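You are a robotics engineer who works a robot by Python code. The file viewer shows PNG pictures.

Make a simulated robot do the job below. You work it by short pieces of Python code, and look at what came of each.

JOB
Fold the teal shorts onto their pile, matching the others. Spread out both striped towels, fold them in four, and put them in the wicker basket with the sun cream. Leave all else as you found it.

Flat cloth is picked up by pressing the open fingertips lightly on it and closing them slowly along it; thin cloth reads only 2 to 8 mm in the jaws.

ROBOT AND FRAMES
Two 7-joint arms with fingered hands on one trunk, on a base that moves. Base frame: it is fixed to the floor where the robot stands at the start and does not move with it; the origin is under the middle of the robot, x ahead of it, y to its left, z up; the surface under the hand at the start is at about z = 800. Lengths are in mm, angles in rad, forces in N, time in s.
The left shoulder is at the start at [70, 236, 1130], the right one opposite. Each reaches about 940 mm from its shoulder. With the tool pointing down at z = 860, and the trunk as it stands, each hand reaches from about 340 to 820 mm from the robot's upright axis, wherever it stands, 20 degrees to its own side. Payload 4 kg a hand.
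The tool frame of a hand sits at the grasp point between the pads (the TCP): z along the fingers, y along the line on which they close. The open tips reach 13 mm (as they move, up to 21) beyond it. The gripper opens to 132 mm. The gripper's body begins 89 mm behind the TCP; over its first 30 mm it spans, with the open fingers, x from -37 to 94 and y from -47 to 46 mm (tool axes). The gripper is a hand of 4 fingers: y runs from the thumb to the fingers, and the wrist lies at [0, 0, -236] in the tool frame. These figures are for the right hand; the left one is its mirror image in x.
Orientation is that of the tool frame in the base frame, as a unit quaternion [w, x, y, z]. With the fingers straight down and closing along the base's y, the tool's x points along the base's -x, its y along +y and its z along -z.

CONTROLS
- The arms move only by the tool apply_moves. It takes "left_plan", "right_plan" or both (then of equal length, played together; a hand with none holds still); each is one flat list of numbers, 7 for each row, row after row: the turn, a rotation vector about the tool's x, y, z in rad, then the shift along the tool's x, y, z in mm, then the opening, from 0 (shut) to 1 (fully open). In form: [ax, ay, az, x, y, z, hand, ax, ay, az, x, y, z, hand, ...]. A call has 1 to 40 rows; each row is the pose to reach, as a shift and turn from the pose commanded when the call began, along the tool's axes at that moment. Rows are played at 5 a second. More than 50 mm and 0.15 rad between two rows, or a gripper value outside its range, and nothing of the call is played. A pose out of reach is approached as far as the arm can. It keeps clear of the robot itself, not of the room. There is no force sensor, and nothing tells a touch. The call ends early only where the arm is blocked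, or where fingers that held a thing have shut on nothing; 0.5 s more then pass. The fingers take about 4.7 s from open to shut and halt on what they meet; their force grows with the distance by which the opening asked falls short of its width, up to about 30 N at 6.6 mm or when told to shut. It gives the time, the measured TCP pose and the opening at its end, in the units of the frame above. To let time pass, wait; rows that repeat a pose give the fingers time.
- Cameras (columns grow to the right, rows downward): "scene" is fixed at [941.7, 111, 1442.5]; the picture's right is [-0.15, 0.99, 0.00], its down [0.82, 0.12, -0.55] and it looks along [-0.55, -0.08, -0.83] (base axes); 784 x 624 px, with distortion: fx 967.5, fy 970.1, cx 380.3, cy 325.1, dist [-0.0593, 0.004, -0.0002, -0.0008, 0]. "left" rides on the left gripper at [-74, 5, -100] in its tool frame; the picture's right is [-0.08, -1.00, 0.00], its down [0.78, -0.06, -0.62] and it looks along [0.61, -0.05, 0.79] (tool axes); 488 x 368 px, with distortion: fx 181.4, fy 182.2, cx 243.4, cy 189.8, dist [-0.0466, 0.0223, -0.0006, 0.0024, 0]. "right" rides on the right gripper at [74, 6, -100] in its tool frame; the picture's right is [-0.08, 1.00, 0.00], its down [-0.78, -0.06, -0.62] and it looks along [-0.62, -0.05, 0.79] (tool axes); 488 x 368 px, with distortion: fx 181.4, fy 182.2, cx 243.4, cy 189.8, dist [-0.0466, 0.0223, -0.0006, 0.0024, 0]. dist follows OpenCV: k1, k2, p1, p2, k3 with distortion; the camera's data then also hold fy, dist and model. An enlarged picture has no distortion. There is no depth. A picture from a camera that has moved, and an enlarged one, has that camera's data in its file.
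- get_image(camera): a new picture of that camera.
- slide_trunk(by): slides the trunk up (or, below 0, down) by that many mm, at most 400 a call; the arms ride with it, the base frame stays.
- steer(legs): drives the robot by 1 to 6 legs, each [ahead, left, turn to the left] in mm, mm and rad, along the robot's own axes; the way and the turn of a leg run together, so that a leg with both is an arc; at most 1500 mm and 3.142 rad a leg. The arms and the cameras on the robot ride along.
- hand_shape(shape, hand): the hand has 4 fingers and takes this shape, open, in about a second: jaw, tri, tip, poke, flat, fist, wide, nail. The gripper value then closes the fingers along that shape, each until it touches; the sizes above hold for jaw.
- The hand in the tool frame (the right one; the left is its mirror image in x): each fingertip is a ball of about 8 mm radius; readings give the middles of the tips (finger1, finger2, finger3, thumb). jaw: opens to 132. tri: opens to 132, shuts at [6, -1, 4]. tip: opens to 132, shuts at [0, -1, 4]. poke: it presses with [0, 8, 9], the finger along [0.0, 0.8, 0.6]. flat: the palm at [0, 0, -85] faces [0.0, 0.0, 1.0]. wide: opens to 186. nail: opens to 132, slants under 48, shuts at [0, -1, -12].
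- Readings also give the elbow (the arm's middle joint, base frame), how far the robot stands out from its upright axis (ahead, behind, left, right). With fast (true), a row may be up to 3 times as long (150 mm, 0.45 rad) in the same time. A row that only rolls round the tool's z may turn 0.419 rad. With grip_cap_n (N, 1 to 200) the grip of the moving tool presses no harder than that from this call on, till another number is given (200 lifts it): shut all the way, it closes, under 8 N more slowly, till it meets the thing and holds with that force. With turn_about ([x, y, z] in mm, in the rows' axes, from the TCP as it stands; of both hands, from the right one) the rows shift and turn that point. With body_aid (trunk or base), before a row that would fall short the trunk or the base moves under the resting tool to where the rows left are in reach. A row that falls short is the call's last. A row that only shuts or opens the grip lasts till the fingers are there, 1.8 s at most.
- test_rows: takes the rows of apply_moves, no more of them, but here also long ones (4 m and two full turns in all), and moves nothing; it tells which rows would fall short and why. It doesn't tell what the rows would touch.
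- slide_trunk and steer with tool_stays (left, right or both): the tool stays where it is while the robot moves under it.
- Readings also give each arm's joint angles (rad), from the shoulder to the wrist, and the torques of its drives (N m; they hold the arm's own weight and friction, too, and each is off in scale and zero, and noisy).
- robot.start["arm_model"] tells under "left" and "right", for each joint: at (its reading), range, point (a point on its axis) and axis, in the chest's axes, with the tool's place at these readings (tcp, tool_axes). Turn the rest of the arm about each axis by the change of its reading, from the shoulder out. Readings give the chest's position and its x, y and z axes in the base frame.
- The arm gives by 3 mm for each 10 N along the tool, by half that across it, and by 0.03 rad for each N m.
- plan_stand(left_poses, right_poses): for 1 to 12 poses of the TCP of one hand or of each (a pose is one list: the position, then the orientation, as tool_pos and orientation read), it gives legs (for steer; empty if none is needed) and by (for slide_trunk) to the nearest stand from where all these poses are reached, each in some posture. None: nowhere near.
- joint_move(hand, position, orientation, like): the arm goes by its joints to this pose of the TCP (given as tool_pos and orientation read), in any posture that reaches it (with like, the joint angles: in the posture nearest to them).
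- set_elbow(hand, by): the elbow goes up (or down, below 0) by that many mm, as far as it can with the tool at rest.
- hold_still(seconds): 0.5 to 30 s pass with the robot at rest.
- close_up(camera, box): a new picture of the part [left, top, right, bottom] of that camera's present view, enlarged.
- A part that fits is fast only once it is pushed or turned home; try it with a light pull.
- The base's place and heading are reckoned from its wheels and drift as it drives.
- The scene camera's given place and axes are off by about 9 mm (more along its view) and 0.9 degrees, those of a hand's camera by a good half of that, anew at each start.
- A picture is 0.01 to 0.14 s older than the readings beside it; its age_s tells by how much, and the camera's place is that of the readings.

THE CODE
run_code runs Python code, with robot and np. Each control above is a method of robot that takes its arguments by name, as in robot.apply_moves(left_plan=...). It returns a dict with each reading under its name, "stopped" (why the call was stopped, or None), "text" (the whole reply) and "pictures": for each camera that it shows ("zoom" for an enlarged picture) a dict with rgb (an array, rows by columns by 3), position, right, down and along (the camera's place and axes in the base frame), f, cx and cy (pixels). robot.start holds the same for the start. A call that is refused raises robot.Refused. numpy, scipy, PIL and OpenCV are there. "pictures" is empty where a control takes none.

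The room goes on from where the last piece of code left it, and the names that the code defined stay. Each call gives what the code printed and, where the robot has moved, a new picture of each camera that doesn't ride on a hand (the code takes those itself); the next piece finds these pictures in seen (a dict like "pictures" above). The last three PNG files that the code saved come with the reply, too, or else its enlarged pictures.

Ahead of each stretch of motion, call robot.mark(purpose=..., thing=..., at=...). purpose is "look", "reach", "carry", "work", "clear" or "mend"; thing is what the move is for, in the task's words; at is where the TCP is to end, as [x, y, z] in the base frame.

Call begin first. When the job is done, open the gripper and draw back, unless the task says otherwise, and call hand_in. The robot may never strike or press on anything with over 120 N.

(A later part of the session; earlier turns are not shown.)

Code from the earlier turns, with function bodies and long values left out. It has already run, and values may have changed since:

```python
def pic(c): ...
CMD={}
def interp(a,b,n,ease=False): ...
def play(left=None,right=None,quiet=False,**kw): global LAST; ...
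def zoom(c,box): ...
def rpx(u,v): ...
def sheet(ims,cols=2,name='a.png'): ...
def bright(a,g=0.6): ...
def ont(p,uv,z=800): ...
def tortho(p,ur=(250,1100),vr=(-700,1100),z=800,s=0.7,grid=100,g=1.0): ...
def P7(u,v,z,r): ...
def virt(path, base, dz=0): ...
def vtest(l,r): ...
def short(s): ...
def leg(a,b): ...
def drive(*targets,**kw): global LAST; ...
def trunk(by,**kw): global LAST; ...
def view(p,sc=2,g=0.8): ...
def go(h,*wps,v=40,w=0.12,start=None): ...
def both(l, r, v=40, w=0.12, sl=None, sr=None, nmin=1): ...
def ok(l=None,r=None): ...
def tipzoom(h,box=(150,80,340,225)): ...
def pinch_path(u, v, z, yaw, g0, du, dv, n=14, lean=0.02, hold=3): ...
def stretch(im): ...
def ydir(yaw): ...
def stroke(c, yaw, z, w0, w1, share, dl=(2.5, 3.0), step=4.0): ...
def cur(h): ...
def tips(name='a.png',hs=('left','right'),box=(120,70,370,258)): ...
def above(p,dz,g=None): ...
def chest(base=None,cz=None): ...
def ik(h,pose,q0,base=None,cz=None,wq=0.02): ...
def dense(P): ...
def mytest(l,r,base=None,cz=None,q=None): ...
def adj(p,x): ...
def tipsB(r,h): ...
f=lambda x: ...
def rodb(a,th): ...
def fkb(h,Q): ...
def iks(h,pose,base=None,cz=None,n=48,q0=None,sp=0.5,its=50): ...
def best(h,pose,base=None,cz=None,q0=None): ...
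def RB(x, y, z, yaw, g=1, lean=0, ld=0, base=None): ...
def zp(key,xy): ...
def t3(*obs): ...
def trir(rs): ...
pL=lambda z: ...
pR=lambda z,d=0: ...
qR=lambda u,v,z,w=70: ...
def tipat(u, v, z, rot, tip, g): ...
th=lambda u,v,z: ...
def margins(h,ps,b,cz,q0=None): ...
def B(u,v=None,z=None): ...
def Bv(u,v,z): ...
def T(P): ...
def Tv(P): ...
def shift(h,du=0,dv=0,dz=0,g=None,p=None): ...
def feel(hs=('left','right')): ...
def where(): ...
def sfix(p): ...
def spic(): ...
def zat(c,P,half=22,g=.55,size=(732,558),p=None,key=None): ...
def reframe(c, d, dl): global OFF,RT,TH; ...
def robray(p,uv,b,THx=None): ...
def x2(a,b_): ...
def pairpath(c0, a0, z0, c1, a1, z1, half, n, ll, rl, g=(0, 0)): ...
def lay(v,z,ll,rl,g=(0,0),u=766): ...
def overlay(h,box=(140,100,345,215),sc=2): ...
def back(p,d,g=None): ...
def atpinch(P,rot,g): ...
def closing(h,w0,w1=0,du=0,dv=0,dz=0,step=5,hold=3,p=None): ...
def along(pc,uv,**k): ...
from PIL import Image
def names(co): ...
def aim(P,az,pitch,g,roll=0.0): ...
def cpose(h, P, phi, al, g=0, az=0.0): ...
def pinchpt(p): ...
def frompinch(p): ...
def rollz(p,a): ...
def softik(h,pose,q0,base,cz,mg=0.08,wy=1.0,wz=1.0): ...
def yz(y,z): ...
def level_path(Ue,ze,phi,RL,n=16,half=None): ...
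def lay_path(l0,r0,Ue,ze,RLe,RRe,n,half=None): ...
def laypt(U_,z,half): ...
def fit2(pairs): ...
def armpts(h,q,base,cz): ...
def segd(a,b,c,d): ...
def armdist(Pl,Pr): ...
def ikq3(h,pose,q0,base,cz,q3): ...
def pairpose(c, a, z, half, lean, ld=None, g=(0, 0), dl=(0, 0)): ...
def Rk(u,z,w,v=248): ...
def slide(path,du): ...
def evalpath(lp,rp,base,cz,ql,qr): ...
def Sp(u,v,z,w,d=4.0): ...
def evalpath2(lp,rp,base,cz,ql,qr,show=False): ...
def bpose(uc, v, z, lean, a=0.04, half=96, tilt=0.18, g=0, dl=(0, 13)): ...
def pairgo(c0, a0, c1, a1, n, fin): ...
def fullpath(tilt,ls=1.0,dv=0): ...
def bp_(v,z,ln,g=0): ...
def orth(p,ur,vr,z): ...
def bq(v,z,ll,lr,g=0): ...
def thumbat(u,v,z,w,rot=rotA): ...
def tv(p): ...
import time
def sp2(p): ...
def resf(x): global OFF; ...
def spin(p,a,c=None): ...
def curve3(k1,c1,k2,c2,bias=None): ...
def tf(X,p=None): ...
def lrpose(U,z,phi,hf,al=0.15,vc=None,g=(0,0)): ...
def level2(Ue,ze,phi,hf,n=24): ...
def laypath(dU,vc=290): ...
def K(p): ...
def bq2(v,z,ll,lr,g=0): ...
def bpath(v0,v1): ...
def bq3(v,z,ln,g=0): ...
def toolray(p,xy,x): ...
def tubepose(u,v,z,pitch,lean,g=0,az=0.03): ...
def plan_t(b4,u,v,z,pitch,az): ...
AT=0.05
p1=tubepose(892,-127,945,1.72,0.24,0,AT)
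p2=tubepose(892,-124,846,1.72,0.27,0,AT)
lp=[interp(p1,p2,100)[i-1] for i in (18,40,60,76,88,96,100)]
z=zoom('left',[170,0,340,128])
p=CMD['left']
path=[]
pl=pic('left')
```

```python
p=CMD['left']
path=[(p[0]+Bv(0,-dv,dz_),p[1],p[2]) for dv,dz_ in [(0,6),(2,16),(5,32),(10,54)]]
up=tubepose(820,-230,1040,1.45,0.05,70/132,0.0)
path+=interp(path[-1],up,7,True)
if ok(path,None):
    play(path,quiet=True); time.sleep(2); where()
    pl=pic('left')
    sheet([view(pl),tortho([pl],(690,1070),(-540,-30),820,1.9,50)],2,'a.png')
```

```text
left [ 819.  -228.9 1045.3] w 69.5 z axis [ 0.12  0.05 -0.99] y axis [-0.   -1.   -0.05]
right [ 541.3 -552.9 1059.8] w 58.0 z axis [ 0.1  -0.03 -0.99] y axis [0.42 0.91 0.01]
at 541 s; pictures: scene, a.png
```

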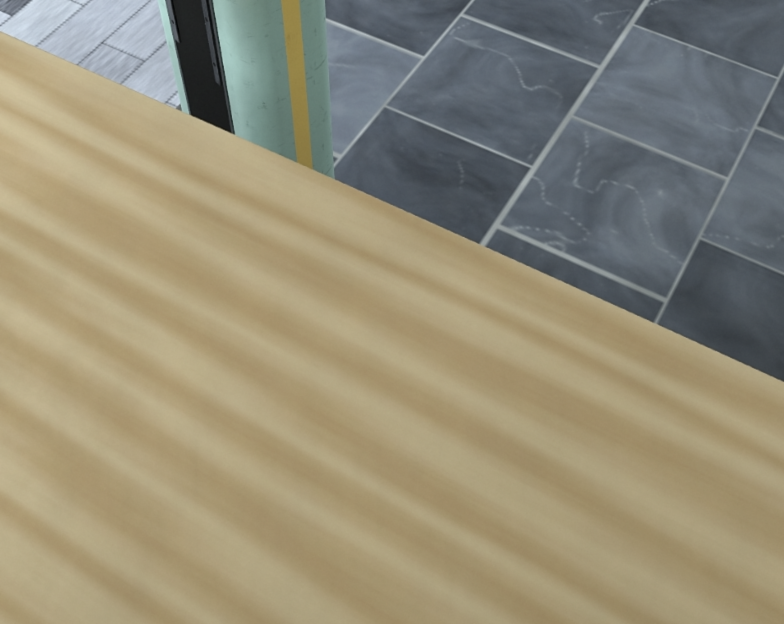

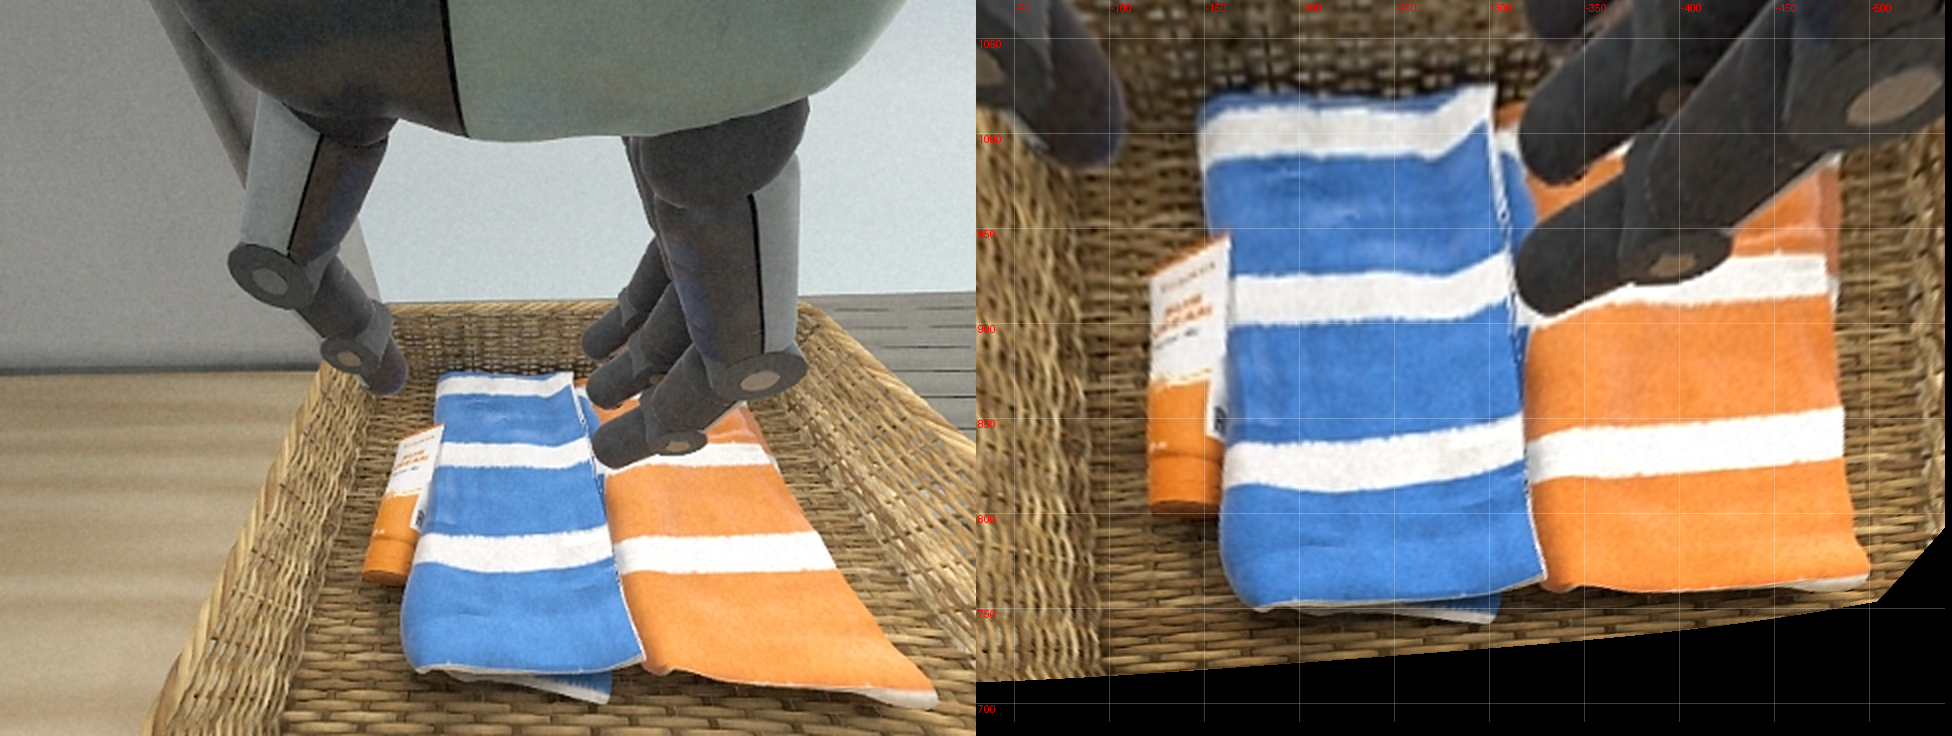

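```python
ima=zat('left',(870,-140,825),half=50,g=.8,size=(976,736),key='F1')
imb=zat('left',(960,-300,825),half=40,g=.8,size=(976,736),key='F2')
sheet([ima,imb],2,'a.png')
endp=RB(450,230,1090,np.pi-0.1,100/132,0.25,0)
path=interp(CMD['left'],endp,8,True)
robot.mark(purpose='clear',thing='hands, from the wicker basket',at=[float(x) for x in endp[0]])
print((CMD['left'][1].inv()*endp[1]).magnitude(),np.round(T(endp[0])))
if ok(path,None):
    play(path,quiet=True); time.sleep(2); where()
    sheet([view(pic('left')),view(pic('right'))],2,'b.png')
```

```text
0.46024054356456934 [ 751. -110. 1090.]
left [ 750.1 -109.4 1089.5] w 98.4 z axis [ 0.23 -0.08 -0.97] y axis [-0.42 -0.91 -0.03]
right [ 541.4 -552.3 1060. ] w 58.0 z axis [ 0.1  -0.03 -0.99] y axis [0.42 0.91 0.01]
at 544 s; pictures: scene, a.png, b.png
```

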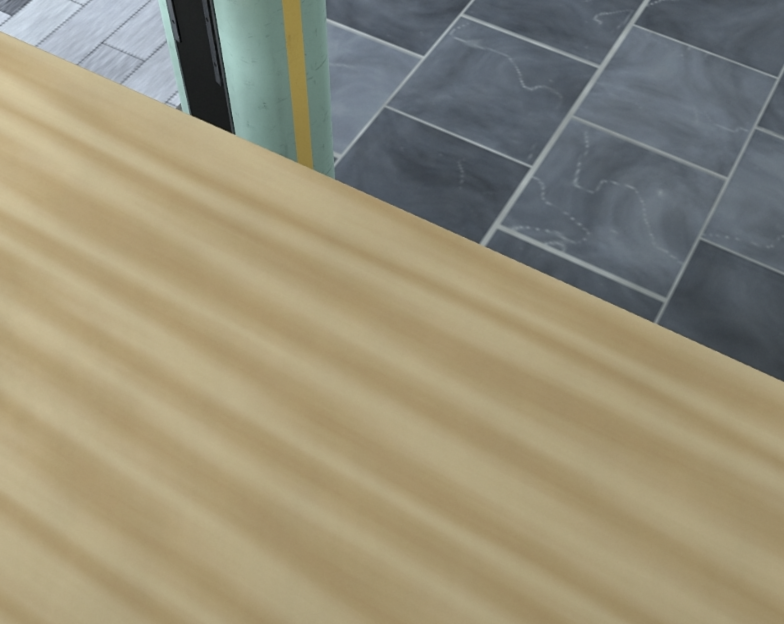

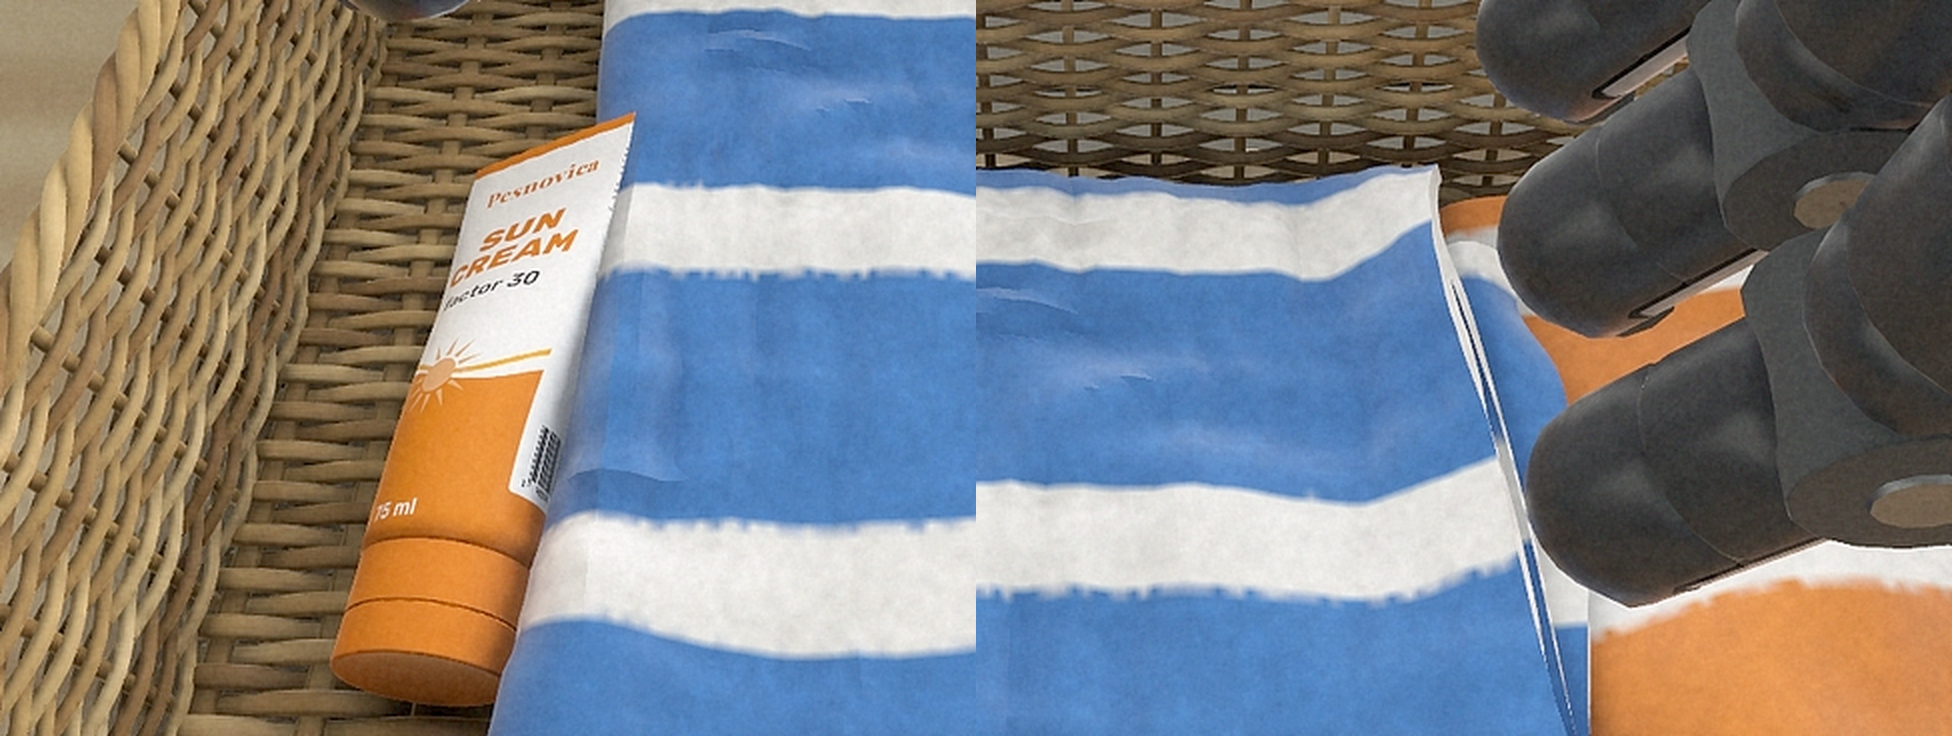

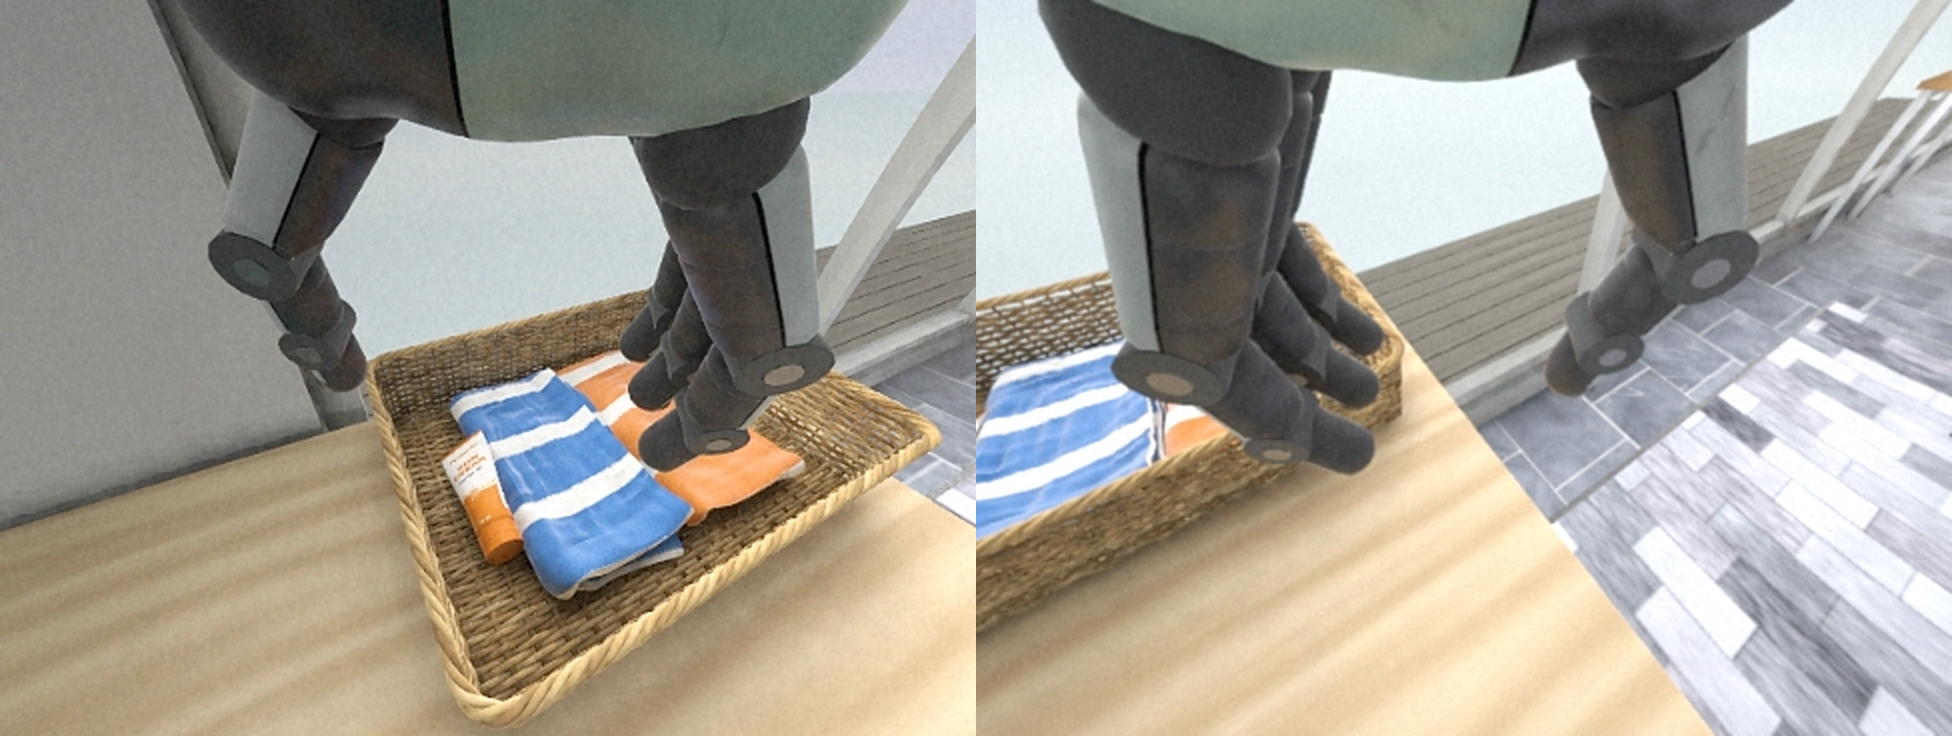

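Request:
hand_in()

```text
Handed in.
```

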